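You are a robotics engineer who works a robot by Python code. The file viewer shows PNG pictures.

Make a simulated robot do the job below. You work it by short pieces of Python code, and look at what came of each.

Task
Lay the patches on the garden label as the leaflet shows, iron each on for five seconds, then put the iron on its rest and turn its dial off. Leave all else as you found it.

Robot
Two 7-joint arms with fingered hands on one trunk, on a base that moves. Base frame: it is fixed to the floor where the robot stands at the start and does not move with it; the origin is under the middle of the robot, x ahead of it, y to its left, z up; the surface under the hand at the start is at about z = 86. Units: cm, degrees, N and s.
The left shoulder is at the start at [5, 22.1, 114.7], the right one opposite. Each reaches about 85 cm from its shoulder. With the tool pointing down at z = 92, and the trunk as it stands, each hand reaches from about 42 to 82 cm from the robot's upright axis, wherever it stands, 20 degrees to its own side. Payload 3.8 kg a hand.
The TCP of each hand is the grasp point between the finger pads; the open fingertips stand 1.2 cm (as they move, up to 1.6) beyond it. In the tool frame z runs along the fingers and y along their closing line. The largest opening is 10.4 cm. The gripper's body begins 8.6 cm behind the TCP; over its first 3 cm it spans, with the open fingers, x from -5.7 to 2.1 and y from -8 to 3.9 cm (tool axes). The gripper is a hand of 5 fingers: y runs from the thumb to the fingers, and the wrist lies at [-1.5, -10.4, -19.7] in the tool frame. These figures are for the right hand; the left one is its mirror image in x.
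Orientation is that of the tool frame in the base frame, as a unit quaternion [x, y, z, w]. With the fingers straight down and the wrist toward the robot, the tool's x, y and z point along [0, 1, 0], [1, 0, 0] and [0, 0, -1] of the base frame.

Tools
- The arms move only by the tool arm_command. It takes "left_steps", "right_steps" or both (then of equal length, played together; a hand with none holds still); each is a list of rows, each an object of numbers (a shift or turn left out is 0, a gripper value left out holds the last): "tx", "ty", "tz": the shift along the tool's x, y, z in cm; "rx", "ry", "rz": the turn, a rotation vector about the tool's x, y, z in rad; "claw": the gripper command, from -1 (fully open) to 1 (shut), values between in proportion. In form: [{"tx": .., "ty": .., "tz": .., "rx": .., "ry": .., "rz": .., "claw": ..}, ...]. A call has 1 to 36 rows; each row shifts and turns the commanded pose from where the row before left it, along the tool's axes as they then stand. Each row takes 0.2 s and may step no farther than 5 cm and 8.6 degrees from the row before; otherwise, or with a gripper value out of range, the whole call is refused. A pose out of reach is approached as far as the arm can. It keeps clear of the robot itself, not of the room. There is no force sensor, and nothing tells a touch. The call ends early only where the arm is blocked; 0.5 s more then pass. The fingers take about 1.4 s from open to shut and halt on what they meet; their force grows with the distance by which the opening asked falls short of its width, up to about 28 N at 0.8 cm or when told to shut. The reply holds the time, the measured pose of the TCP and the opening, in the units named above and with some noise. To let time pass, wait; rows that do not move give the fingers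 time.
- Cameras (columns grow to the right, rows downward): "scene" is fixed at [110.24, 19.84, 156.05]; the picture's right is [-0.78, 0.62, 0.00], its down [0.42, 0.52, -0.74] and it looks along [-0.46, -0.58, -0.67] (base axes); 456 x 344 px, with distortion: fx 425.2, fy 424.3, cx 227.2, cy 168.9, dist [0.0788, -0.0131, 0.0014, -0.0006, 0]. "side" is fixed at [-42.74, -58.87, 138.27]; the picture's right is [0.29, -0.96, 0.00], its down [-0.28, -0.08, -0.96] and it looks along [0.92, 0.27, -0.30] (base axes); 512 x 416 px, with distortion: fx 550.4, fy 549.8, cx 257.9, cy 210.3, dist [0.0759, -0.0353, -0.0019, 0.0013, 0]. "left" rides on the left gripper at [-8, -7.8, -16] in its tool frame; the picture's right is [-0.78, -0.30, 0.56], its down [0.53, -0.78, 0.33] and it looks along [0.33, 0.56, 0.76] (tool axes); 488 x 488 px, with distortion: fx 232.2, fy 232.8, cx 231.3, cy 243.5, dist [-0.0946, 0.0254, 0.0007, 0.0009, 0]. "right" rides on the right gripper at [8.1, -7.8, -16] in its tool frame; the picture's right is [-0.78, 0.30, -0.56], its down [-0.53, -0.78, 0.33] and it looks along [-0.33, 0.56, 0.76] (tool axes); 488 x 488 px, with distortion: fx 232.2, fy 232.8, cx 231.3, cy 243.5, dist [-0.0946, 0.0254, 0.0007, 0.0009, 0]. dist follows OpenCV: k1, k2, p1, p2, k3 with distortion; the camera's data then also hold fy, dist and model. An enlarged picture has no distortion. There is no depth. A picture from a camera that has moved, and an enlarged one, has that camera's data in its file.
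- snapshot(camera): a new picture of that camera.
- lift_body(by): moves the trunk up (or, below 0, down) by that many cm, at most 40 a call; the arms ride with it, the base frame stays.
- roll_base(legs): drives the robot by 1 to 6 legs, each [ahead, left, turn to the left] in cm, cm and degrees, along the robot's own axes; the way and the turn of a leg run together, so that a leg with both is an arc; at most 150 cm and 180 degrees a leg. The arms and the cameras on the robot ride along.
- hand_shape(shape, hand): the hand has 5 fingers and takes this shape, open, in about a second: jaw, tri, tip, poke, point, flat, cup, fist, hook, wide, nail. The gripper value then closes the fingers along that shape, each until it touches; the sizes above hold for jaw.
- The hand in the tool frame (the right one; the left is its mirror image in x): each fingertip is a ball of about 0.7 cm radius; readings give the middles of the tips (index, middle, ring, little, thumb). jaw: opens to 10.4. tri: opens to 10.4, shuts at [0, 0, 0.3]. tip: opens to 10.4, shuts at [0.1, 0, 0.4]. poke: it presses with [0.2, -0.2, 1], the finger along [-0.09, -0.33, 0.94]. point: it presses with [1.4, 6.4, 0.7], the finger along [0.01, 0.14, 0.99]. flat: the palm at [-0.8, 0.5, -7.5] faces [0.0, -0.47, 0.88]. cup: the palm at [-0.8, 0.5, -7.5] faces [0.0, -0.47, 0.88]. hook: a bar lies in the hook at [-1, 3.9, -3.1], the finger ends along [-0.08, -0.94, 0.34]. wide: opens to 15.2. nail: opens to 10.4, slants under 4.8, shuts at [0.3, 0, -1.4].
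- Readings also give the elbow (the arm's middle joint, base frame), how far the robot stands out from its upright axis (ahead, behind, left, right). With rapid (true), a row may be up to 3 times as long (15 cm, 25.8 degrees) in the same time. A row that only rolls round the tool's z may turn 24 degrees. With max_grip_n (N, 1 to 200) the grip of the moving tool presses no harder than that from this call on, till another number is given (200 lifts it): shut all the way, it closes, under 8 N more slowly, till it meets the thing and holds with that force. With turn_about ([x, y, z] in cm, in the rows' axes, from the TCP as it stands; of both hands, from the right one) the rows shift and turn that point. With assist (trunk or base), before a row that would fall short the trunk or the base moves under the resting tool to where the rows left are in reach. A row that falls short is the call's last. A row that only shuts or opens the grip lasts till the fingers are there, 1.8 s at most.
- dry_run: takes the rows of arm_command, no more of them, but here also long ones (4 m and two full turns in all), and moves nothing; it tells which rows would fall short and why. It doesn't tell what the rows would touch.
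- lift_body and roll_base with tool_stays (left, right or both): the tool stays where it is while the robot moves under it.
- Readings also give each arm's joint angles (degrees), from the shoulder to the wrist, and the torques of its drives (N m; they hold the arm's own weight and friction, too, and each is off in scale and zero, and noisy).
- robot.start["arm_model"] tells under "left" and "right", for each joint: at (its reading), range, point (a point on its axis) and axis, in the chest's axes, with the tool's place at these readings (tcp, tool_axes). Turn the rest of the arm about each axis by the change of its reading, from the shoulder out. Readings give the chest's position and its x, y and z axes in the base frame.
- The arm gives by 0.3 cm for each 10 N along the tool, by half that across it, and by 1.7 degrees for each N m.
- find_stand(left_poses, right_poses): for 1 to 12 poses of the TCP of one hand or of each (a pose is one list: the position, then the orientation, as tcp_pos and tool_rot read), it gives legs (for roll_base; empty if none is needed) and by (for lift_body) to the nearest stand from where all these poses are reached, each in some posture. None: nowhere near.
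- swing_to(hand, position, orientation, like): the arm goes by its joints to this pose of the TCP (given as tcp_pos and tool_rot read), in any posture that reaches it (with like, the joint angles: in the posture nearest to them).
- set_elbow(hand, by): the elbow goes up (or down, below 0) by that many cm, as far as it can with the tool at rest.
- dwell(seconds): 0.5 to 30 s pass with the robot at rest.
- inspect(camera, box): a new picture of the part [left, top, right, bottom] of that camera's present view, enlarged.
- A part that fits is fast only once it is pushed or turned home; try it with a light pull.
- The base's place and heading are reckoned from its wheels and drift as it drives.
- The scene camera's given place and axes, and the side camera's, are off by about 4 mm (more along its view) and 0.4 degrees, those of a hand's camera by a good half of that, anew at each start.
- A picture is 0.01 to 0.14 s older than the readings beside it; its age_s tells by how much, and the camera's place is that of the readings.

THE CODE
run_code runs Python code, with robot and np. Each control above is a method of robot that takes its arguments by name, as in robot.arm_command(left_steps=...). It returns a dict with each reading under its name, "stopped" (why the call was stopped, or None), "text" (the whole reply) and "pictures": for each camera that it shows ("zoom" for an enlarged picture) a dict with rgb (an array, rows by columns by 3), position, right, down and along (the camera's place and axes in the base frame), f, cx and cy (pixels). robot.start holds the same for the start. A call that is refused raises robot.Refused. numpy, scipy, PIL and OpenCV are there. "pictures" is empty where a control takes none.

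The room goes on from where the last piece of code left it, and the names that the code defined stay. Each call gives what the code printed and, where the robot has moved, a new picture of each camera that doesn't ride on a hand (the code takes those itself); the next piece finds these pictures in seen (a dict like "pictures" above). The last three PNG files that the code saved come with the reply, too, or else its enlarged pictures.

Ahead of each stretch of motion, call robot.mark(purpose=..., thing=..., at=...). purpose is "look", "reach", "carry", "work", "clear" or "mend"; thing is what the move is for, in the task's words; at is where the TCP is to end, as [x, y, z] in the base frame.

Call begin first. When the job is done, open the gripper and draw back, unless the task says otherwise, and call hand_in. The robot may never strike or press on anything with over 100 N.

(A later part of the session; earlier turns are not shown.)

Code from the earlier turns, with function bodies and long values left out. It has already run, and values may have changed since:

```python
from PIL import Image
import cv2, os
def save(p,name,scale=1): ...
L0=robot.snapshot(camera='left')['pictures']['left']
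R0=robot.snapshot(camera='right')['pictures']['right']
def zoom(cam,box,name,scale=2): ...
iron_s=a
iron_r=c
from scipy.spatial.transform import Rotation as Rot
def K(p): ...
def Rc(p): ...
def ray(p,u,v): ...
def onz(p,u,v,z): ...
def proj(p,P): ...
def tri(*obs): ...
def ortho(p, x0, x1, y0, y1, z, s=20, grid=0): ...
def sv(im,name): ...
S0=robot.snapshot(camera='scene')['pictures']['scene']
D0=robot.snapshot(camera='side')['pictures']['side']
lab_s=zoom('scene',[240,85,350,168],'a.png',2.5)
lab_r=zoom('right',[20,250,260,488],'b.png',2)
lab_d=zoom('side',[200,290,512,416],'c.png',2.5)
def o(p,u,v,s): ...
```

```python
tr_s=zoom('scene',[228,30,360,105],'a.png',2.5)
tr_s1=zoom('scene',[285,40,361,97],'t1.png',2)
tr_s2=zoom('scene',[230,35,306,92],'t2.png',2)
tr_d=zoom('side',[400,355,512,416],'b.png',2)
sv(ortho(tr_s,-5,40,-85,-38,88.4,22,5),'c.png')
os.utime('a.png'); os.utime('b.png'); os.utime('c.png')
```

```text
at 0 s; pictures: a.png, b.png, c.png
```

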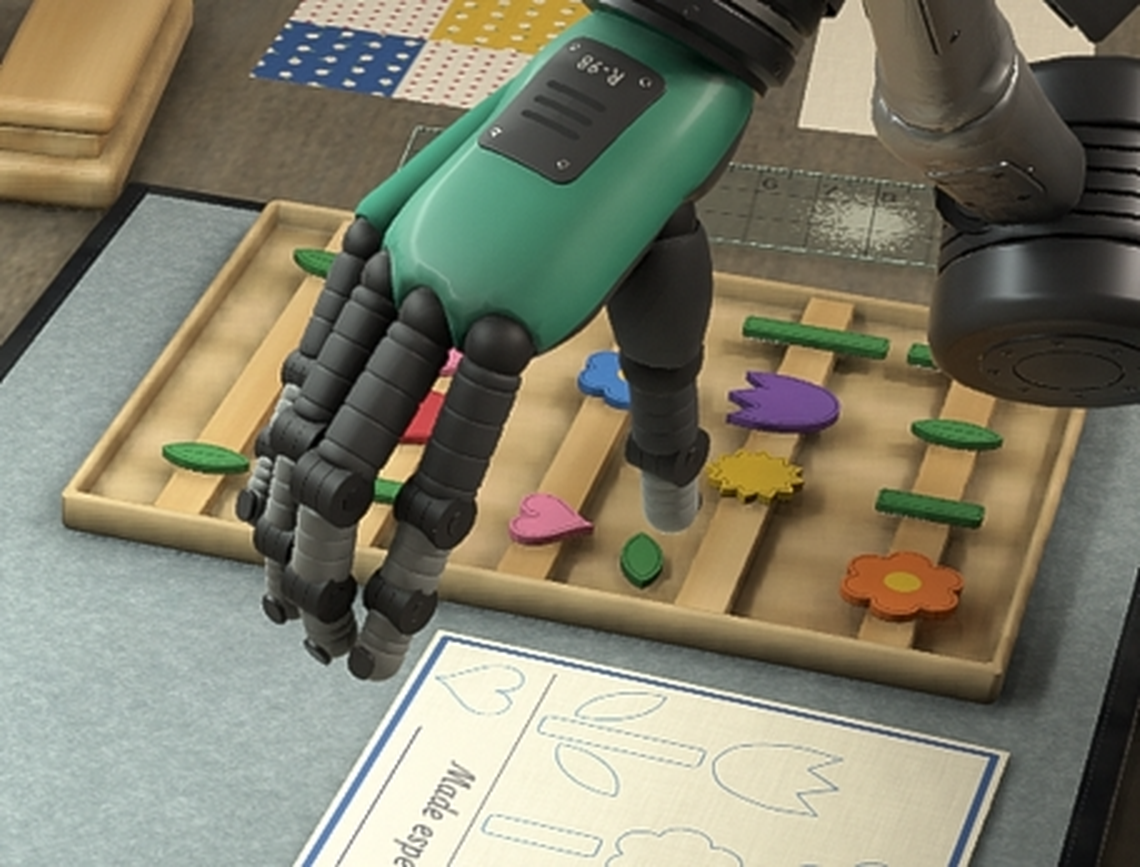

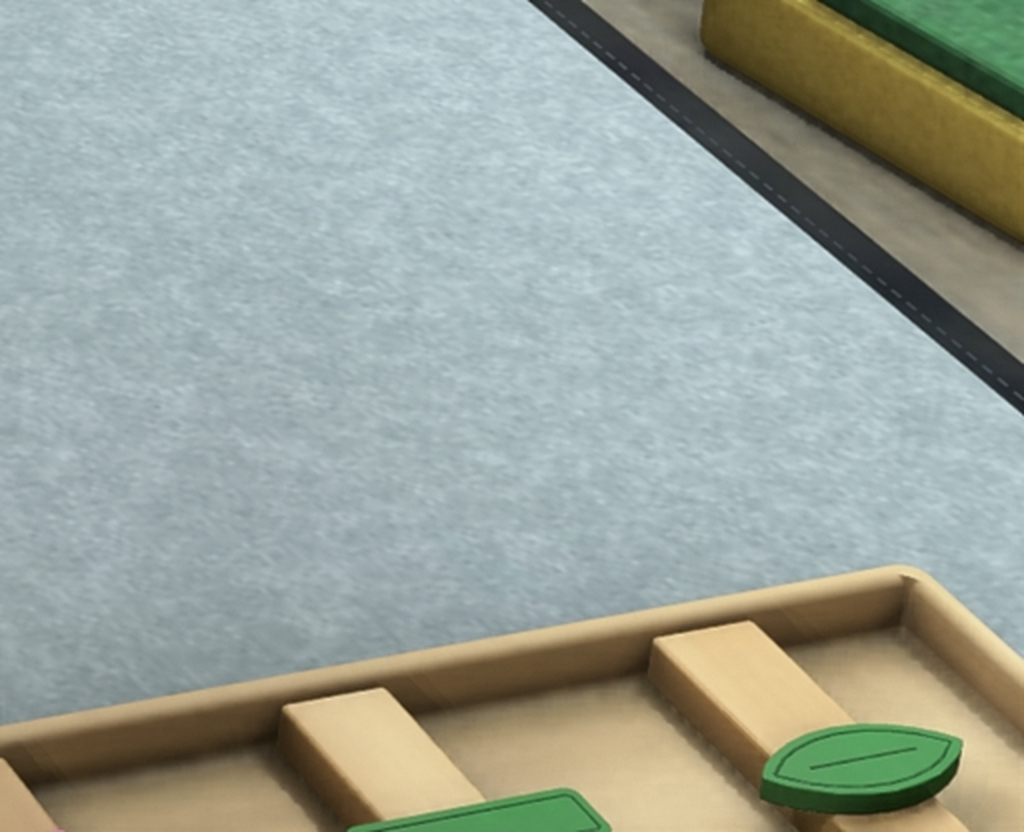

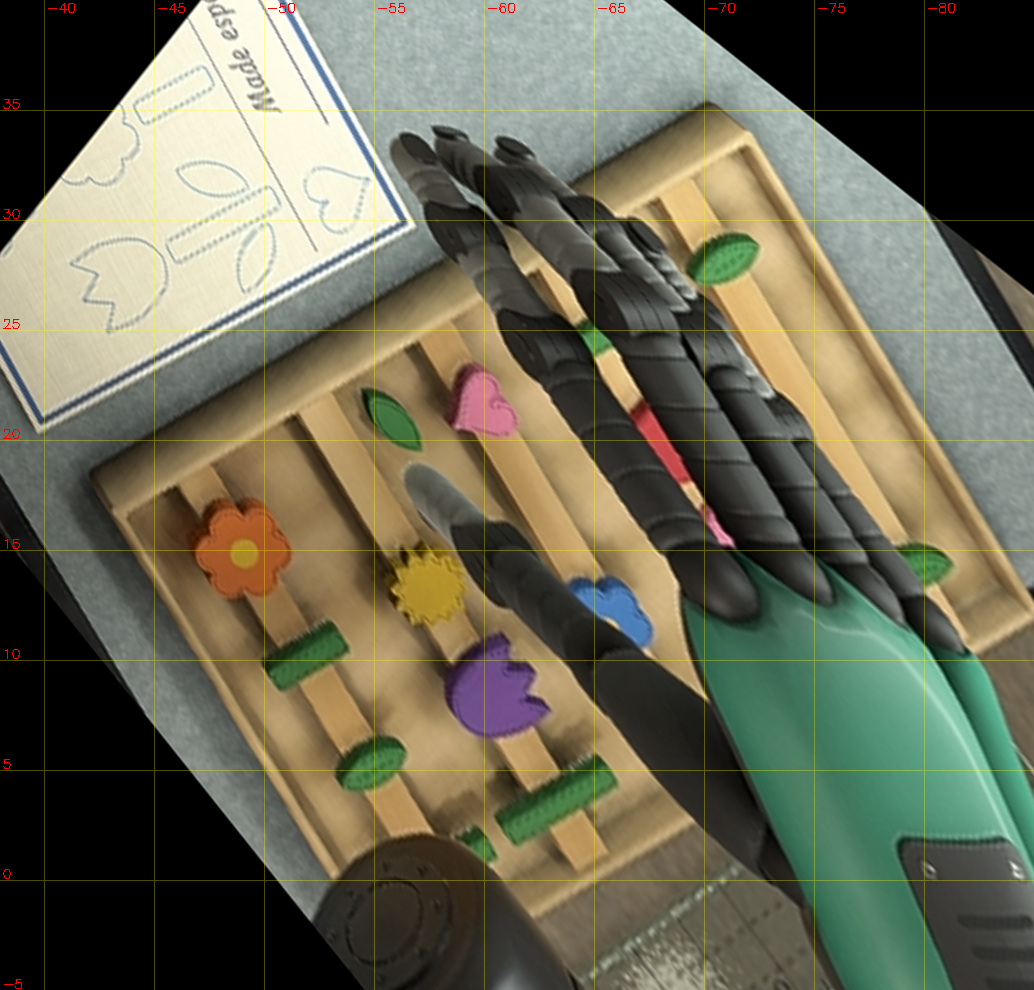

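```python
ZL=87.35
def dirv(a): a=np.radians(a); return np.array([np.cos(a),np.sin(a),0.])
def orth2(p,c,ang,w,h,z,s=30,grid=0):
    # picture centred at c, up = heading ang; returns image, and pixel->world function
    up=dirv(ang); rt=dirv(ang-90)
    W=int(w*s);H=int(h*s)
    a=(np.arange(W)+.5-W/2)/s; b=-(np.arange(H)+.5-H/2)/s
    A,B=np.meshgrid(a,b)
    c0=np.array([c[0],c[1],z])
    P=c0+A.reshape(-1,1)*rt+B.reshape(-1,1)*up
    uv=proj(p,P).astype(np.float32)
    im=cv2.remap(p['rgb'].astype(np.uint8),uv[:,0].reshape(H,W),uv[:,1].reshape(H,W),cv2.INTER_CUBIC)
    if grid:
        ov=im.copy()
        for t in np.arange(-np.floor(w/2/grid)*grid,w/2,grid):
            x=int(W/2+t*s); cv2.line(ov,(x,0),(x,H),(255,0,0),1)
        for t in np.arange(-np.floor(h/2/grid)*grid,h/2,grid):
            y=int(H/2-t*s); cv2.line(ov,(0,y),(W,y),(255,0,0),1)
        im=cv2.addWeighted(im,.8,ov,.2,0)
        for t in np.arange(-np.floor(w/2/grid)*grid,w/2,grid):
            cv2.putText(im,'%g'%t,(int(W/2+t*s)+2,12),0,.4,(255,0,0),1)
        for t in np.arange(-np.floor(h/2/grid)*grid,h/2,grid):
            cv2.putText(im,'%g'%t,(2,int(H/2-t*s)-2),0,.4,(255,0,0),1)
    f=lambda u,v: c0+((u+.5-W/2)/s)*rt-((v+.5-H/2)/s)*up
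    return im,f
LC=np.array([35.72,-42.65]); LA=119.3
im1,f1=orth2(lab_s,LC,LA,31,23,ZL,38,2); sv(im1,'a.png')
im2,f2=orth2(lab_r,LC,LA,31,23,ZL,38,2); sv(im2,'b.png')
Q0=Rot.from_quat([.70711,.70711,0,0])
def ori(psi): return Rot.from_euler('z',psi,degrees=True)*Q0
def row_between(p0,R0_,p1,R1_):
    t=R0_.inv().apply(np.array(p1)-np.array(p0)); rv=(R0_.inv()*R1_).as_rotvec()
    return dict(tx=float(t[0]),ty=float(t[1]),tz=float(t[2]),rx=float(rv[0]),ry=float(rv[1]),rz=float(rv[2]))
p0=np.array(robot.start['right_tcp_pos']); r0=Rot.from_quat(robot.start['right_tool_rot'])
for P in [(10,-52,90),(0,-58,90),(14,-79.5,90),(28,-71,90),(26,-42,88),(48,-44,88),(41,-31,88)]:
    for psi in (30,-15,-60,-105,-150):
        mid=np.array([P[0],P[1],100])
        r=robot.dry_run(right_steps=[row_between(p0,r0,mid,ori(psi)),row_between(mid,ori(psi),P,ori(psi))])
        print(P,psi,r['text'][:260].replace('\n',' | '))
```

```text
.1, -53.0, 92.0], [4.9, -55.0, 89.9]]
(10, -52, 90) -15 every row is in reach | right fingertips at the last pose, as now bent (base frame): [[15.8, -53.0, 89.8], [15.5, -54.7, 89.7], [15.0, -56.3, 90.1], [14.4, -57.7, 92.0], [4.4, -50.6, 89.9]]
(10, -52, 90) -60 right hand would fall short: row 1, 2 (row 1: joint 4 at its end (1 is at the shoulder); short by 18.9 cm and 31.0 degrees; the last pose is in reach with the trunk moved by 10.0 cm; with assist the robot looks for a place from which the rows are in reach) | rig
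(10, -52, 90) -105 right hand would fall short: row 1, 2 (row 1: joint 4 at its end (1 is at the shoulder); short by 21.8 cm and 64.0 degrees; the last pose is in reach with the trunk moved by 10.0 cm; with assist the robot looks for a place from which the rows are in reach) | rig
(10, -52, 90) -150 right hand would fall short: row 1, 2 (row 1: joint 4, 6 at its end (1 is at the shoulder); short by 21.5 cm and 89.0 degrees; another posture of the arm reaches the last pose; with assist the robot looks for a place from which the rows are in reach) | right fin
(0, -58, 90) 30 every row is in reach | right fingertips at the last pose, as now bent (base frame): [[4.8, -54.7, 89.8], [5.7, -56.1, 89.7], [6.6, -57.6, 90.1], [7.1, -59.0, 92.0], [-5.1, -61.0, 89.9]]
(0, -58, 90) -15 every row is in reach | right fingertips at the last pose, as now bent (base frame): [[5.8, -59.0, 89.8], [5.5, -60.7, 89.7], [5.0, -62.3, 90.1], [4.4, -63.7, 92.0], [-5.6, -56.6, 89.9]]
(0, -58, 90) -60 every row is in reach | right fingertips at the last pose, as now bent (base frame): [[3.5, -62.8, 89.8], [2.0, -63.8, 89.7], [0.6, -64.6, 90.1], [-0.8, -65.2, 92.0], [-2.9, -53.0, 89.9]]
(0, -58, 90) -105 right hand would fall short: row 1, 2 (row 1: joint 4 at its end (1 is at the shoulder); short by 30.1 cm and 67.0 degrees; another posture of the arm reaches the last pose; with assist the robot looks for a place from which the rows are in reach) | right finger
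(0, -58, 90) -150 right hand would fall short: row 1, 2 (row 1: joint 4 at its end (1 is at the shoulder); short by 31.7 cm and 100.0 degrees; another posture of the arm reaches the last pose; with assist the robot looks for a place from which the rows are in reach) | right finge
(14, -79.5, 90) 30 right hand would fall short: row 1, 2 (row 1: the arm is stretched; short by 2.1 cm and 1.0 degrees; no clear posture reaches the last pose from here; it does with the base -7.1 cm ahead and -7.1 to the left; it does with the tool turned by [-26.0, -15.0, 0.0]
(14, -79.5, 90) -15 every row is in reach | right fingertips at the last pose, as now bent (base frame): [[19.8, -80.5, 89.8], [19.5, -82.2, 89.7], [19.0, -83.8, 90.2], [18.4, -85.2, 92.1], [8.3, -78.1, 89.9]]
(14, -79.5, 90) -60 every row is in reach | right fingertips at the last pose, as now bent (base frame): [[17.5, -84.3, 89.9], [16.0, -85.3, 89.7], [14.6, -86.1, 90.1], [13.2, -86.7, 92.0], [11.1, -74.5, 89.9]]
(14, -79.5, 90) -105 every row is in reach | right fingertips at the last pose, as now bent (base frame): [[13.1, -85.4, 89.8], [11.5, -85.0, 89.7], [9.8, -84.6, 90.1], [8.4, -84.0, 92.0], [15.6, -73.9, 89.9]]
(14, -79.5, 90) -150 every row is in reach | right fingertips at the last pose, as now bent (base frame): [[9.3, -83.0, 89.8], [8.4, -81.6, 89.7], [7.5, -80.1, 90.1], [7.0, -78.7, 92.0], [19.2, -76.6, 89.9]]
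(28, -71, 90) 30 every row is in reach | right fingertips at the last pose, as now bent (base frame): [[32.8, -67.7, 89.8], [33.7, -69.1, 89.7], [34.6, -70.6, 90.1], [35.1, -72.0, 92.1], [22.9, -74.1, 89.9]]
(28, -71, 90) -15 every row is in reach | right fingertips at the last pose, as now bent (base frame): [[33.8, -72.0, 89.9], [33.5, -73.7, 89.8], [33.0, -75.3, 90.2], [32.4, -76.7, 92.1], [22.3, -69.6, 89.9]]
(28, -71, 90) -60 every row is in reach | right fingertips at the last pose, as now bent (base frame): [[31.5, -75.8, 89.9], [30.0, -76.8, 89.8], [28.6, -77.6, 90.2], [27.2, -78.2, 92.1], [25.1, -66.0, 89.9]]
(28, -71, 90) -105 every row is in reach | right fingertips at the last pose, as now bent (base frame): [[27.1, -76.9, 89.9], [25.5, -76.5, 89.7], [23.8, -76.1, 90.1], [22.4, -75.5, 92.0], [29.6, -65.4, 89.9]]
(28, -71, 90) -150 right hand would fall short: row 1 (row 1: joint 1, 6 at its end (1 is at the shoulder); short by 7.7 cm and 34.0 degrees; another posture of the arm reaches the last pose; with assist the robot looks for a place from which the rows are in reach) | right fingert
(26, -42, 88) 30 every row is in reach | right fingertips at the last pose, as now bent (base frame): [[30.8, -38.7, 87.8], [31.7, -40.1, 87.7], [32.6, -41.6, 88.1], [33.1, -43.0, 90.0], [20.9, -45.1, 87.9]]
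(26, -42, 88) -15 right hand would fall short: row 1, 2 (row 1: joint 4 at its end (1 is at the shoulder); short by 4.6 cm and 4.0 degrees; the last pose is in reach with the trunk moved by 5.0 cm; with assist the robot looks for a place from which the rows are in reach) | right 
(26, -42, 88) -60 right hand would fall short: row 1, 2 (row 1: joint 4 at its end (1 is at the shoulder); short by 7.8 cm and 25.0 degrees; the last pose is in reach with the trunk moved by 10.0 cm; with assist the robot looks for a place from which the rows are in reach) | righ
(26, -42, 88) -105 right hand would fall short: row 1, 2 (row 1: joint 4, 6 at its end (1 is at the shoulder); short by 5.8 cm and 32.0 degrees; another posture of the arm reaches the last pose; with assist the robot looks for a place from which the rows are in reach) | right fing
(26, -42, 88) -150 right hand would fall short: row 1, 2 (row 1: joint 1, 6 at its end (1 is at the shoulder); short by 9.3 cm and 76.0 degrees; another posture of the arm reaches the last pose; with assist the robot looks for a place from which the rows are in reach) | right fing
(48, -44, 88) 30 every row is in reach | right fingertips at the last pose, as now bent (base frame): [[52.8, -40.7, 87.8], [53.7, -42.1, 87.7], [54.6, -43.6, 88.1], [55.1, -45.0, 90.0], [42.9, -47.1, 87.9]]
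(48, -44, 88) -15 every row is in reach | right fingertips at the last pose, as now bent (base frame): [[53.8, -45.0, 87.8], [53.5, -46.7, 87.7], [53.0, -48.3, 88.1], [52.4, -49.7, 90.0], [42.4, -42.6, 87.9]]
(48, -44, 88) -60 every row is in reach | right fingertips at the last pose, as now bent (base frame): [[51.5, -48.8, 87.8], [50.1, -49.8, 87.7], [48.6, -50.6, 88.1], [47.2, -51.2, 90.0], [45.1, -39.0, 87.9]]
(48, -44, 88) -105 every row is in reach | right fingertips at the last pose, as now bent (base frame): [[47.1, -49.9, 87.8], [45.5, -49.5, 87.7], [43.8, -49.1, 88.1], [42.4, -48.5, 90.0], [49.6, -38.4, 87.9]]
(48, -44, 88) -150 every row is in reach | right fingertips at the last pose, as now bent (base frame): [[43.3, -47.5, 87.8], [42.4, -46.1, 87.7], [41.5, -44.6, 88.1], [41.0, -43.2, 90.0], [53.2, -41.2, 87.9]]
(41, -31, 88) 30 every row is in reach | right fingertips at the last pose, as now bent (base frame): [[45.8, -27.7, 87.8], [46.7, -29.1, 87.7], [47.6, -30.6, 88.1], [48.1, -32.0, 90.0], [36.0, -34.1, 87.9]]
(41, -31, 88) -15 every row is in reach | right fingertips at the last pose, as now bent (base frame): [[46.8, -32.0, 87.8], [46.5, -33.7, 87.7], [46.0, -35.3, 88.1], [45.4, -36.7, 90.0], [35.4, -29.6, 87.9]]
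(41, -31, 88) -60 every row is in reach | right fingertips at the last pose, as now bent (base frame): [[44.5, -35.8, 87.8], [43.1, -36.8, 87.7], [41.6, -37.6, 88.1], [40.2, -38.2, 90.0], [38.1, -26.0, 87.9]]
(41, -31, 88) -105 every row is in reach | right fingertips at the last pose, as now bent (base frame): [[40.1, -36.9, 87.8], [38.5, -36.5, 87.7], [36.8, -36.1, 88.1], [35.4, -35.5, 90.0], [42.6, -25.4, 87.9]]
(41, -31, 88) -150 right hand would fall short: row 1, 2 (row 1: joint 2, 7 at its end (1 is at the shoulder); short by 0.7 cm and 8.0 degrees; another posture of the arm reaches the last pose; with assist the robot looks for a place from which the rows are in reach) | right finge
at 0 s; pictures: scene, side, a.png, b.png
```

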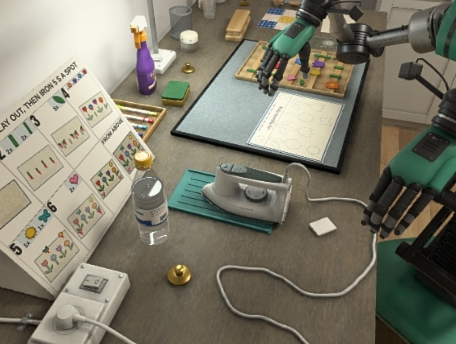

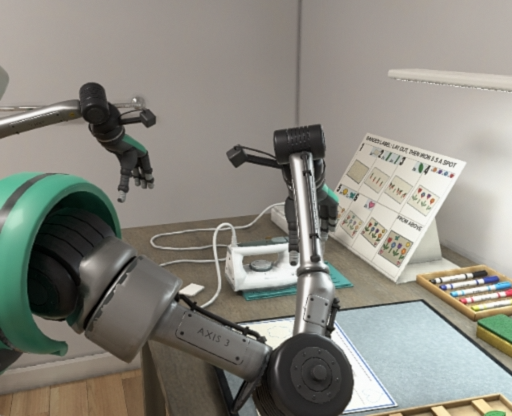

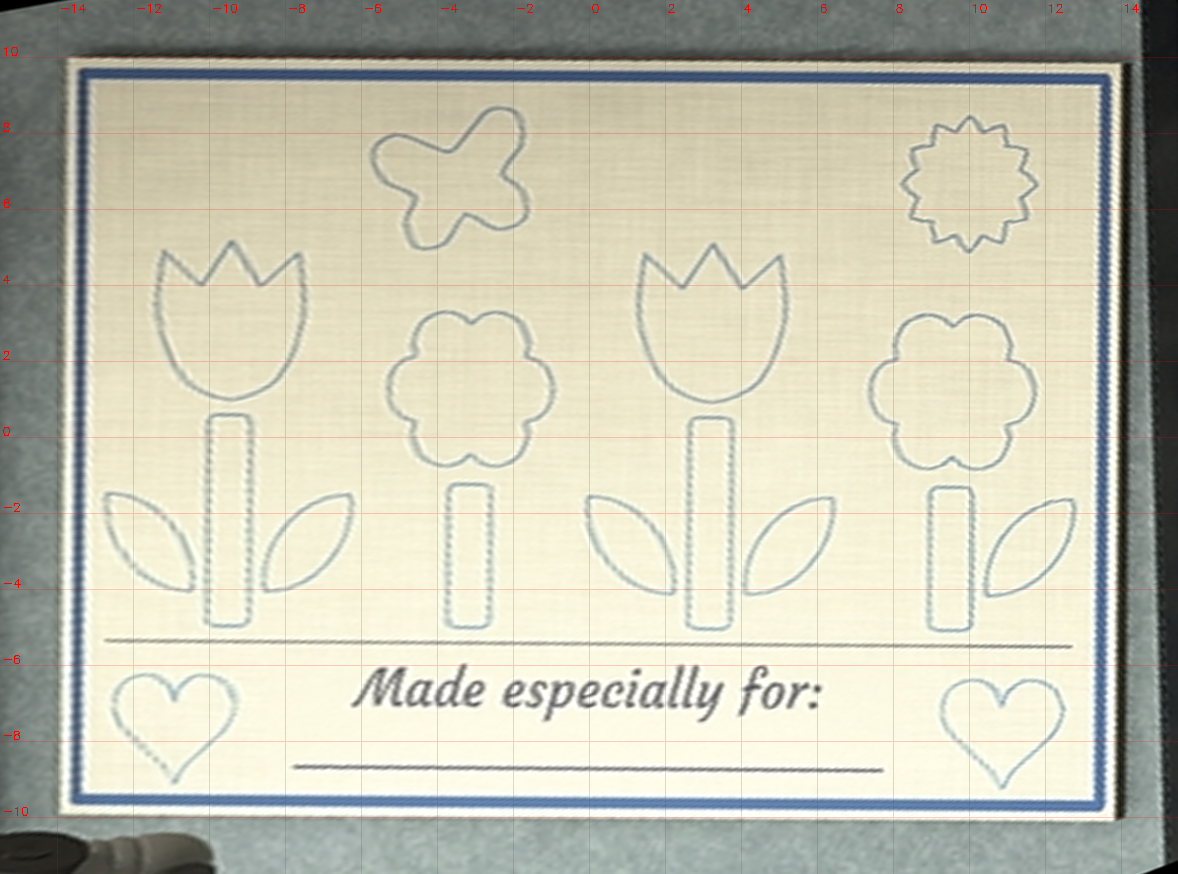

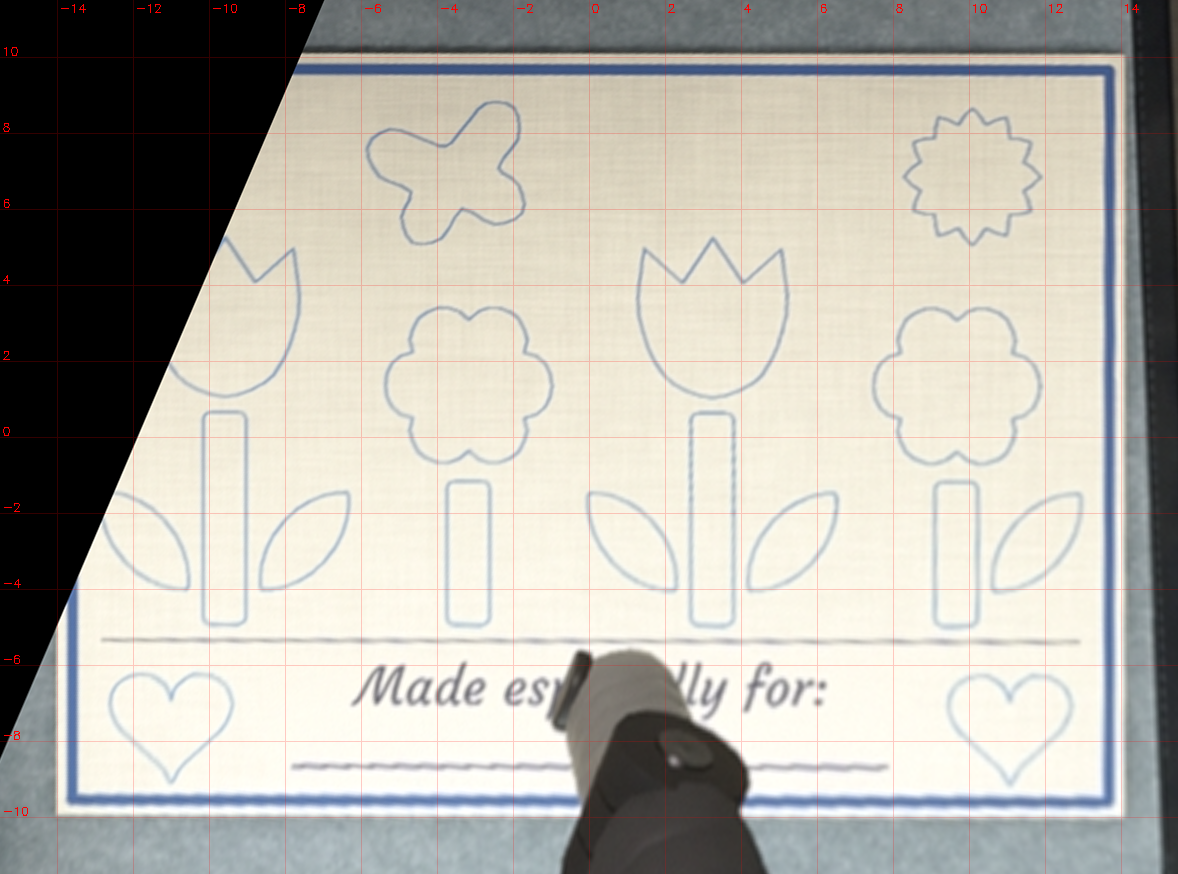

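```python
from scipy.optimize import least_squares
AM=robot.start['arm_model']['right']
AT=np.array(AM['at']); RG=np.array(AM['range']); PT=np.array(AM['point']); AX=np.array(AM['axis']); AX/=np.linalg.norm(AX,axis=1)[:,None]
TCP0=np.array(AM['tcp']); TA0=np.array(AM['tool_axes']).T
def rodr(a,t):
    Kx=np.array([[0,-a[2],a[1]],[a[2],0,-a[0]],[-a[1],a[0],0]]); return np.eye(3)+np.sin(t)*Kx+(1-np.cos(t))*Kx@Kx
def fk(q,cp,cR):
    R=cR.copy(); t=np.array(cp,float); pts=[];axs=[]
    for i in range(7):
        pts.append(R@PT[i]+t); axs.append(R@AX[i])
        Ri=rodr(AX[i],np.radians(q[i]-AT[i])); t=t+R@(PT[i]-Ri@PT[i]); R=R@Ri
    return R@TCP0+t,R@TA0,np.array(pts),np.array(axs)
CP=np.array(robot.start['chest position']); CR=np.array(robot.start['chest axes']).T
print(fk(AT,CP,CR)[0],fk(AT,CP,CR)[2][3])
MID=RG.mean(1); HALF=(RG[:,1]-RG[:,0])/2
def ik(P,Rm,q0,cp,cR,it=60,k=0.3):
    q=np.array(q0,float)
    for n in range(it):
        p,R,pts,axs=fk(q,cp,cR)
        e=np.r_[(P-p)/30,Rot.from_matrix(Rm@R.T).as_rotvec()]
        J=np.vstack([np.cross(axs,p-pts).T/30,axs.T])
        Jp=J.T@np.linalg.inv(J@J.T+1e-4*np.eye(6))
        s=(q-MID)/HALF; g=-k*s**7*(1 if n<it-8 else 0)
        dq=Jp@e+(np.eye(7)-Jp@J)@g
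        m=np.abs(dq).max()
        if m>.25: dq*=.25/m
        q=np.clip(q+np.degrees(dq),RG[:,0],RG[:,1])
    p,R,pts,axs=fk(q,cp,cR)
    err=np.linalg.norm(P-p)+30*np.linalg.norm(Rot.from_matrix(Rm@R.T).as_rotvec())
    return q,err,pts
def LW(a,b,z=ZL): return np.array([LC[0],LC[1],z])+a*dirv(LA-90)+b*dirv(LA)
pts_={'purple':(8.7,-60.5,89),'red':(20,-68.5,89),'heart1':(21.7,-60,89),'heart2':(15.5,-71,89),'orange':(14.9,-49.1,89),'stemA':(0,-58,89),'leaf far':(14.3,-79.5,89),
 'Ltul1':LW(-9.6,3.3),'Ltul2':LW(3.2,3.3),'Lh1':LW(-11,-7.2),'Lh2':LW(11,-7.2),'Lbut':LW(-3.6,7),'iron':(63.5,-25.5,94)}
psis=list(range(-195,106,15))
for lift in (0,10,20):
    print('lift',lift,'      ',' '.join('%4d'%p for p in psis))
    cp=CP+[0,0,lift]
    for n,P in pts_.items():
        res={}
        for seq in ([p for p in psis if p>=0],[p for p in psis if p<0][::-1]):
            q=AT.copy()
            for psi in seq:
                q,e,pp=ik(np.array(P,float)+[0,0,2],ori(psi).as_matrix(),q,cp,CR,it=30)
                res[psi]=(min((q-RG[:,0]).min(),(RG[:,1]-q).min()) if e<.3 else -1)
        print('%-14s'%n,' '.join('%4d'%res[p] if res[p]>=0 else '   .' for p in psis))
```

```text
[ 43.831144 -40.259504 104.071276] [ 10.279752 -47.488732 101.054422]
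lift 0        -195 -180 -165 -150 -135 -120 -105  -90  -75  -60  -45  -30  -15    0   15   30   45   60   75   90  105
purple            .    .    .    .    .    2    7    6    8   11   16   21   24   20   16   12    7    2    0    .    .
red               .    .    .    .    0    5   11   18   24   29   31   31   27   24   22   17   11    5    0    .    .
heart1            .    .    .    .    .    .    5   11   12   13   16   21   26   26   24   20   15   10    5    0    .
heart2            .    .    .    .    2    7   13   20   26   29   31   30   26   22   18   13    7    2    .    .    .
orange            .    .    .    .    .    .    .    .    .    .    .    .    2    7   13   17   14   10    6    2    0
stemA             .    .    .    .    0    3    2    3    6   10   16   22   21   17   12    8    3    0    .    .    .
leaf far          5    3    3    5    8   15   21   27   32   34   34   31   25   21   16    .    .    .    .    .    .
Ltul1             .    .    .    .    .    .    .    .    .    .    .    .    .    3    8   14   20   20   16   13    9
Ltul2             .    .    .    .    0    6   15   13    8    4    2    1    3    6   11   17   23   29   31   29   32
Lh1               .    .    .    .    .    .    3    9   12   11   12   15   20   25   30   27   24   19   15   10    6
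Lh2               .    .    .    6    7    8    8    9   13   20   29   29   31   35   40   45   41   33   25   18   13
Lbut              .    .    .    .    .    0    .    .    .    .    .    .    .    .    1    6   12   17   22   20   16
iron              .    .    .    .    .    .    8   13   16   18   19   23   27   33   39   42   40   35   28   19    .
lift 10        -195 -180 -165 -150 -135 -120 -105  -90  -75  -60  -45  -30  -15    0   15   30   45   60   75   90  105
purple           32   28   23   19   19   15   13   13   14   17   21   27   31   27   23   19   15   11    7    4    2
red              22   28   32   32   27   19   21   28   34   36   40   39   35   31   29   25   20   16   12    9    6
heart1           25   24   19   15   15   18   16   19   18   19   22   26   32   33   31   27   23   19   15   11    9
heart2           24   29   32   31   24   20   24   31   36   40   40   38   33   29   26   21   17   12    8    3    1
orange           11    3    0    2    5    2    .    .    .    .    0    4    8   14   19   24   20   17   13   10    7
stemA            33   27   21   16   12    9    8    8    9   10   14   18   22   23   19   15   10    7    4    1    0
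leaf far          .   22   25   23   22   26   33   38   43   45   44   41   35   29    .    .    .    .    .    .    .
Ltul1             2    .    .    0    4    7    9    5    2    0    1    3    6   11   16   21   26   27   24   22   19
Ltul2             0    .    .    .    1    4    8   12   15   11    9    9   11   14   18   24   29   35   38   35   29
Lh1              22   15   10    9   10   13   18   19   19   18   19   22   26   32   37   34   31   28   24   21   20
Lh2               7   11   12    8    8   11   15   10   13   22   31   36   37   41   46   49   44   37   30   23   17
Lbut              .    .    .    .    0    3    7    6    2    .    .    .    1    4    9   14   19   24   29   28   27
iron              .    .    .    .    .    .   11   12   12   15   21   28   36   42   47   48   46   40   32   13    .
lift 20        -195 -180 -165 -150 -135 -120 -105  -90  -75  -60  -45  -30  -15    0   15   30   45   60   75   90  105
purple           30   25   20   19   21   23   21   18   16   16   19   23   28   34   30   26   22   19   17   15   14
red              23   28   31   32   31   32   32   33   34   36   39   44   46   40   35   31   26   16    .    .    .
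heart1           26   25   20   18   20   24   27   27   27   26   28   32   37   42   38   34   30   27   24   22   20
heart2           24   29   31   32   33   34   34   34   35   37   41   45   43   37   33   28    7    .    .    .    .
orange           11    3    3    7   12   15   12   10   10   11   13   14   16   20   25   30   27   24   22   20   18
stemA            30   21   15   17   17   15   11    7    5    7   11   15   21   26   26   22   18   15   13   11   11
leaf far          .    .   27   34   37   42   48   50   52   54   53   48   31    .    .    .    .    .    .    .    .
Ltul1             4    0    2    6   10   14   20   19   16   15   15   17   20   24   29   34   37   34   32   31   31
Ltul2             2    .    1    4    7   11   16   21   27   25   23   23   24   27   31   36   42   46   41   36   31
Lh1              24   19   14   13   16   21   26   29   29   29   30   34   39   43   46   41   37   34   30   27   23
Lh2               .    .   16   18   16   18   22   26   31   38   45   48   49   53   59   57   49   41   33   26    .
Lbut              .    .    0    3    6   10   16   20   17   14   13   14   16   19   22   27   32   37   37   36   35
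iron              .    .    .    .    .    .    .   17   20   25   32   39   47   53   56   56   53   44   21    .    .
at 0 s; pictures: none, as the robot has not moved
```

```python
a=zoom('scene',[110,0,230,90],'a.png',2)
print(onz(S0,155,60,87),onz(S0,153,50,88))
for px in [(390,72),(450,76),(511,82)]:
    r=ray(D0,*px); o_=D0['position']
    print(px,[ (o_+r*t).round(0).tolist() for t in (60,70,80,90,100,110)])
b=zoom('side',[360,40,512,160],'b.png',2)
save(robot.snapshot(camera='scene')['pictures']['scene'],'c.png',2.5)
```

```text
[ 47.36511009 -98.2562742   87.        ] [  45.06839744 -103.07339396   88.        ]
(390, 72) [[17.0, -55.0, 135.0], [27.0, -54.0, 134.0], [37.0, -54.0, 134.0], [47.0, -53.0, 133.0], [57.0, -53.0, 133.0], [67.0, -52.0, 132.0]]
(450, 76) [[17.0, -61.0, 135.0], [27.0, -61.0, 134.0], [37.0, -62.0, 133.0], [47.0, -62.0, 133.0], [57.0, -62.0, 132.0], [67.0, -63.0, 132.0]]
(511, 82) [[17.0, -66.0, 134.0], [27.0, -68.0, 133.0], [36.0, -69.0, 133.0], [46.0, -70.0, 132.0], [56.0, -71.0, 131.0], [66.0, -73.0, 131.0]]
at 0 s; pictures: a.png, b.png, c.png
```

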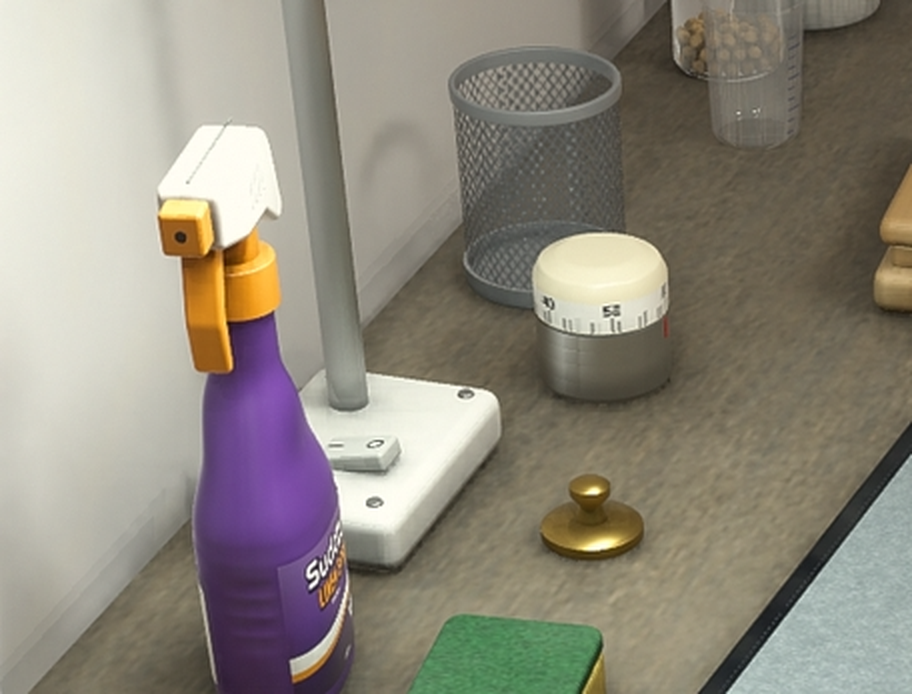

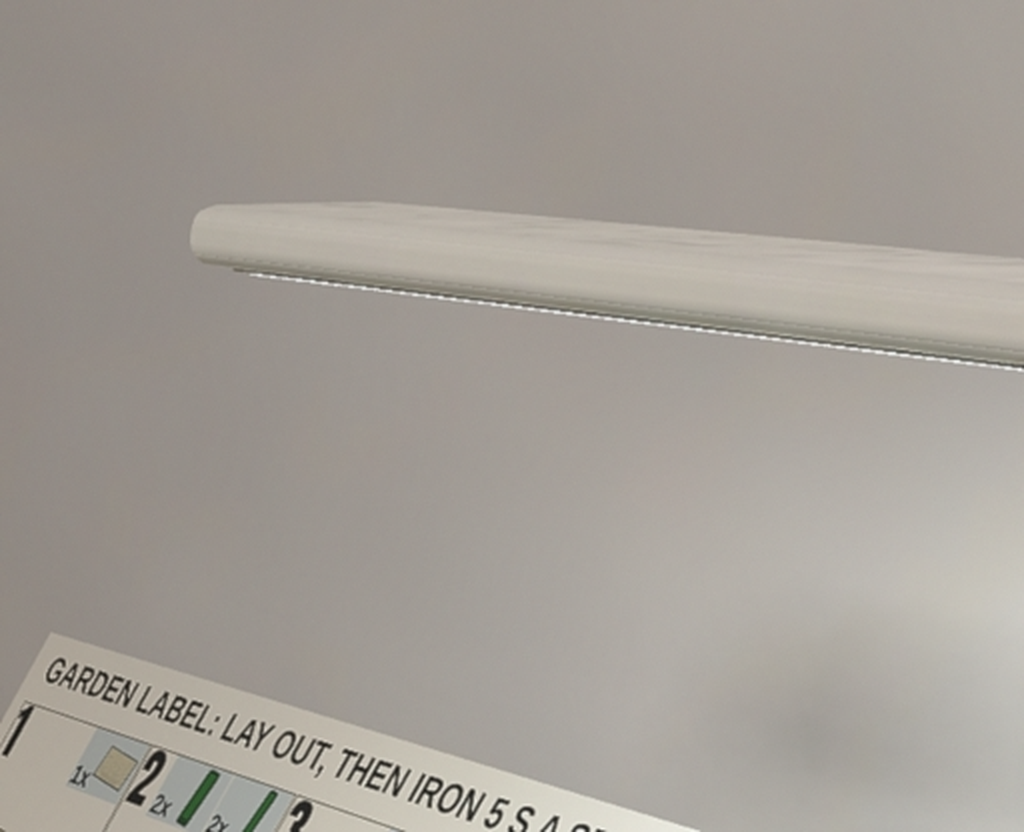

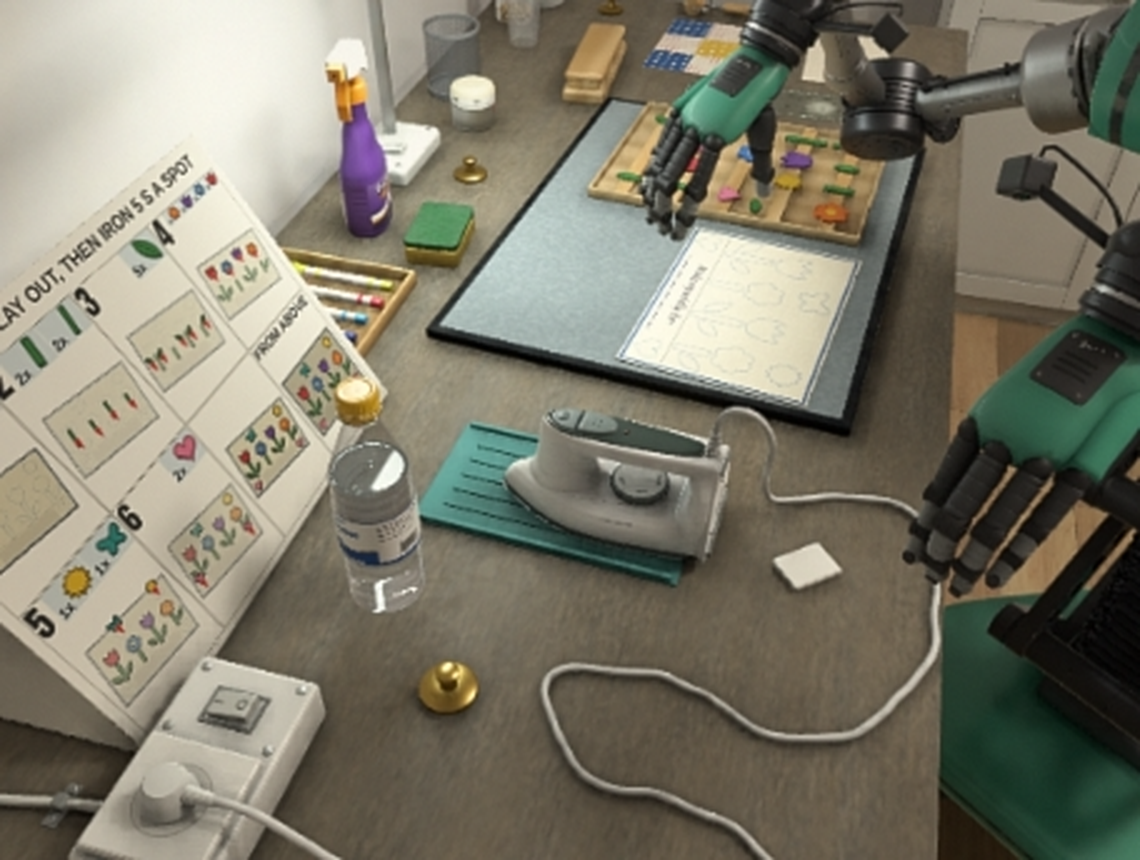

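```python
def uvw(P): P=np.array(P); return np.round([P[:2]@dirv(29.3)[:2],P[:2]@dirv(-60.7)[:2],P[2]],1)
for H in (134,133,132,131,130,129,128):
    A_=onz(*o(b,250,274,2),H); B_=onz(*o(b,1020,368,2),H)
    d=B_-A_; print(H,A_.round(1),B_.round(1),uvw(A_),uvw(B_),np.degrees(np.arctan2(d[1],d[0])).round(1))
print(uvw([46,-101,88]))
print('post',onz(*o(a,348,405,2),88.5))
# would the bar be seen by scene / right camera?
for H in (133,131,129):
    A_=onz(*o(b,250,274,2),H); print(H,proj(S0,A_),proj(R0,A_),proj(L0,A_))
```

```text
134 [ 20.3 -55.7 134. ] [  6.9 -65.3 134. ] [ -9.5  58.5 134. ] [-26.   60.3 134. ] -144.3
133 [ 35.1 -54.9 133. ] [ 18.5 -66.8 133. ] [  3.7  65.1 133. ] [-16.6  67.3 133. ] -144.3
132 [ 49.9 -54.2 132. ] [ 30.1 -68.3 132. ] [ 17.   71.6 132. ] [ -7.2  74.3 132. ] -144.3
131 [ 64.6 -53.4 131. ] [ 41.7 -69.8 131. ] [ 30.2  78.2 131. ] [  2.2  81.3 131. ] -144.3
130 [ 79.4 -52.6 130. ] [ 53.3 -71.4 130. ] [ 43.5  84.8 130. ] [ 11.6  88.3 130. ] -144.3
129 [ 94.2 -51.9 129. ] [ 65.  -72.9 129. ] [ 56.7  91.3 129. ] [ 21.   95.3 129. ] -144.3
128 [108.9 -51.1 128. ] [ 76.6 -74.4 128. ] [ 70.   97.9 128. ] [ 30.4 102.3 128. ] -144.3
[ -9.3 110.6  88. ]
post [ 45.89202553 -99.78261137  88.5       ]
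133 [[284.3321135  -78.12856136]] [[-10000. -10000.]] [[-10000. -10000.]]
131 [[174.06207194 -38.80921662]] [[872.56011448 -54.04282549]] [[-10000. -10000.]]
129 [[19.21479318 12.71071183]] [[487.91077802 -12.23610532]] [[ 2291820.26283837 -7315379.61540989]]
at 0 s; pictures: none, as the robot has not moved
```

```python
ST={}
def upd(r):
    ST.update({k:v for k,v in r.items() if k not in('pictures',)})
    return r
def brief(r=None):
    r=r or ST
    R_=Rot.from_quat(r['right_tool_rot']).as_matrix()
    print('t',r['clock'],'stop',r['stopped'],'pos',r['right_tcp_pos'],'psi %.1f'%np.degrees(np.arctan2(R_[1,1],R_[0,1])),'z',R_[:,2].round(3),'gap',r['right_finger_gap'],'q',r['right_joint angles'],'elb',r['right_elbow'])
robot.mark(purpose='reach',thing='stem patch',at=[10.2,-51.9,89.5])
r=upd(robot.lift_body(by=16,tool_stays='right')); print(r['text'])
r=upd(robot.hand_shape(shape='nail',hand='right')); print(r['text'])
R1=robot.snapshot(camera='right')['pictures']['right']; save(R1,'a.png',2)
```

```text
clock: 3.0
left_tcp_pos: [60.47, -0.0, 122.53]
left_tool_rot: [0.707, 0.708, 0.0, -0.001]
left_finger_gap: 10.34
left_shape: jaw
left_fingertips: [[-0.53, 5.84, 0.28], [1.1, 5.97, 0.37], [2.8, 5.95, 0.02], [4.27, 5.66, -1.84], [0.03, -5.89, 0.15]]
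left_joint angles: [102.0, 15.2, -87.8, 71.0, -112.3, 77.8, -122.3]
left_joint torques: [17.03, 0.76, 6.75, 1.46, -0.43, -0.5, 0.21]
left_elbow: [29.78, 26.83, 137.08]
right_tcp_pos: [43.95, -40.29, 103.94]
right_tool_rot: [0.707, 0.707, -0.001, -0.001]
right_finger_gap: 10.35
right_shape: jaw
right_fingertips: [[0.56, 5.87, 0.3], [-1.09, 5.9, 0.4], [-2.8, 5.95, 0.02], [-4.27, 5.71, -1.93], [0.06, -5.84, 0.12]]
right_joint angles: [-2.5, 44.4, 17.2, 115.2, 45.5, -79.4, 6.2]
right_joint torques: [8.16, 9.14, 5.18, 5.0, 0.03, 0.68, 0.12]
right_elbow: [3.17, -43.04, 111.24]
trunk travel left (down, up): [-38.5, 7.1]
robot x, y, heading: [0.37, -0.27, -0.3]
stands out: [68.1, 37.4, 34.4, 50.1]
chest position: [-2.63, -0.03, 131.43]
chest axes: [[0.9999, 0.0, -0.0151], [0.0, 1.0, 0.0001], [0.0151, -0.0001, 0.9999]]
clock: 3.9
left_tcp_pos: [60.47, -0.04, 122.61]
left_tool_rot: [0.707, 0.708, 0.0, 0.0]
left_finger_gap: 10.34
left_shape: jaw
left_fingertips: [[-0.53, 5.84, 0.28], [1.1, 5.97, 0.37], [2.8, 5.95, 0.02], [4.27, 5.66, -1.84], [0.03, -5.89, 0.15]]
left_joint angles: [102.0, 15.2, -87.8, 71.0, -112.3, 77.8, -122.3]
left_joint torques: [15.84, 1.06, 6.28, 0.82, -0.47, -0.53, 0.23]
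left_elbow: [29.78, 26.83, 137.08]
right_tcp_pos: [43.8, -40.41, 104.09]
right_tool_rot: [0.707, 0.707, 0.0, -0.001]
right_finger_gap: 9.79
right_shape: nail
right_fingertips: [[0.08, 5.76, 0.2], [-0.85, -0.44, -4.33], [-2.55, -0.7, -5.08], [-3.74, -0.86, -5.67], [0.06, -5.84, 0.12]]
right_joint angles: [-2.4, 44.5, 17.2, 115.2, 45.5, -79.4, 6.3]
right_joint torques: [7.91, 8.63, 5.12, 4.72, -0.03, 0.7, 0.03]
right_elbow: [3.05, -43.25, 111.16]
trunk travel left (down, up): [-38.5, 7.1]
robot x, y, heading: [0.37, -0.27, -0.3]
stands out: [68.1, 37.4, 34.4, 50.2]
chest position: [-2.63, -0.03, 131.43]
chest axes: [[0.9999, 0.0, -0.0151], [0.0, 1.0, 0.0001], [0.0151, -0.0001, 0.9999]]
at 4 s; pictures: scene, side, a.png
```

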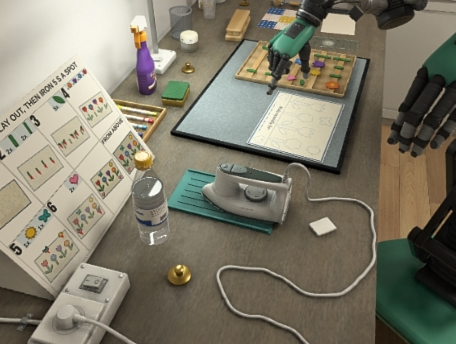

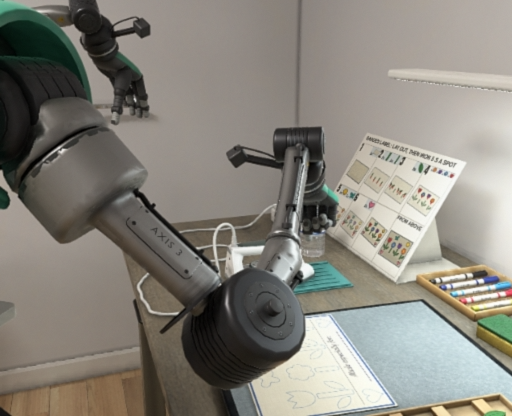

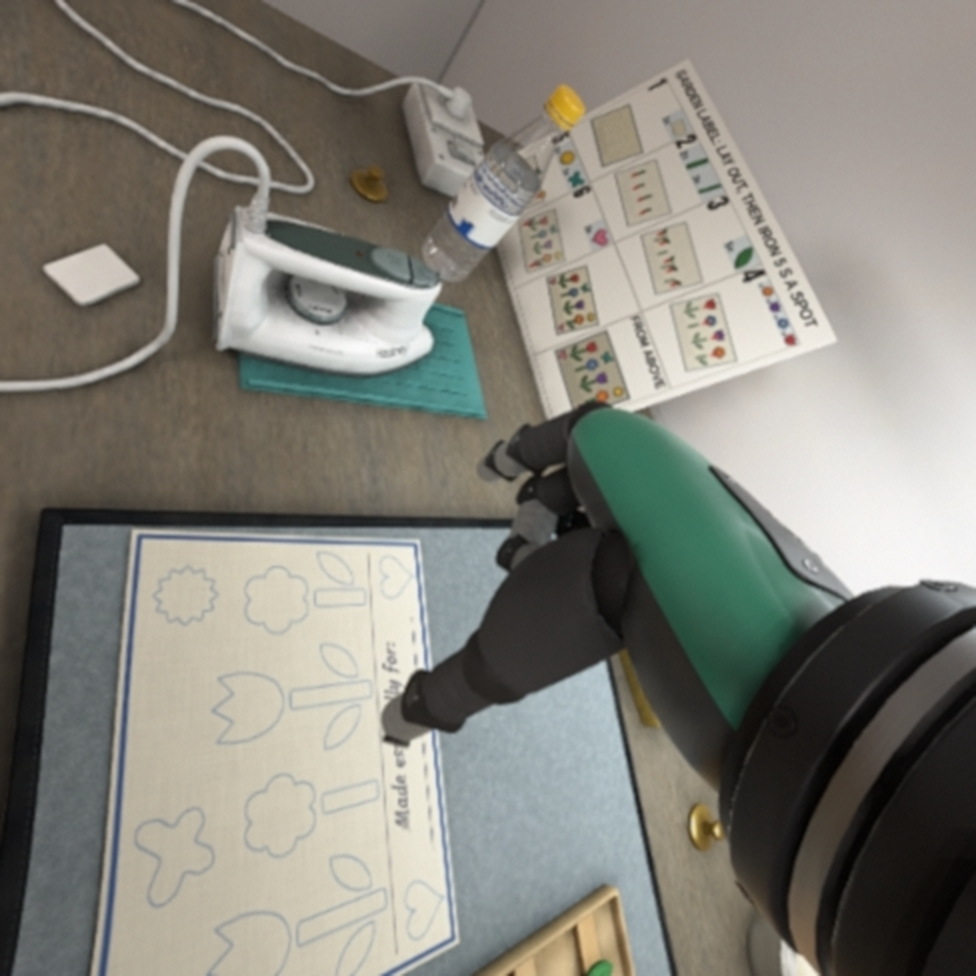

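```python
CP=np.array(ST['chest position']); CR=np.array(ST['chest axes']).T
tr_s=zoom('scene',[232,32,360,102],'a.png',2.5)
ft=zoom('right',[228,205,288,265],'b.png',1.5)
th=zoom('right',[175,320,245,390],'c.png',1.5)
print(tri(o(tr_d,868,757,2),o(tr_s,0,0,1)) if 0 else '')
```

```text
at 8 s; pictures: a.png, b.png, c.png
```

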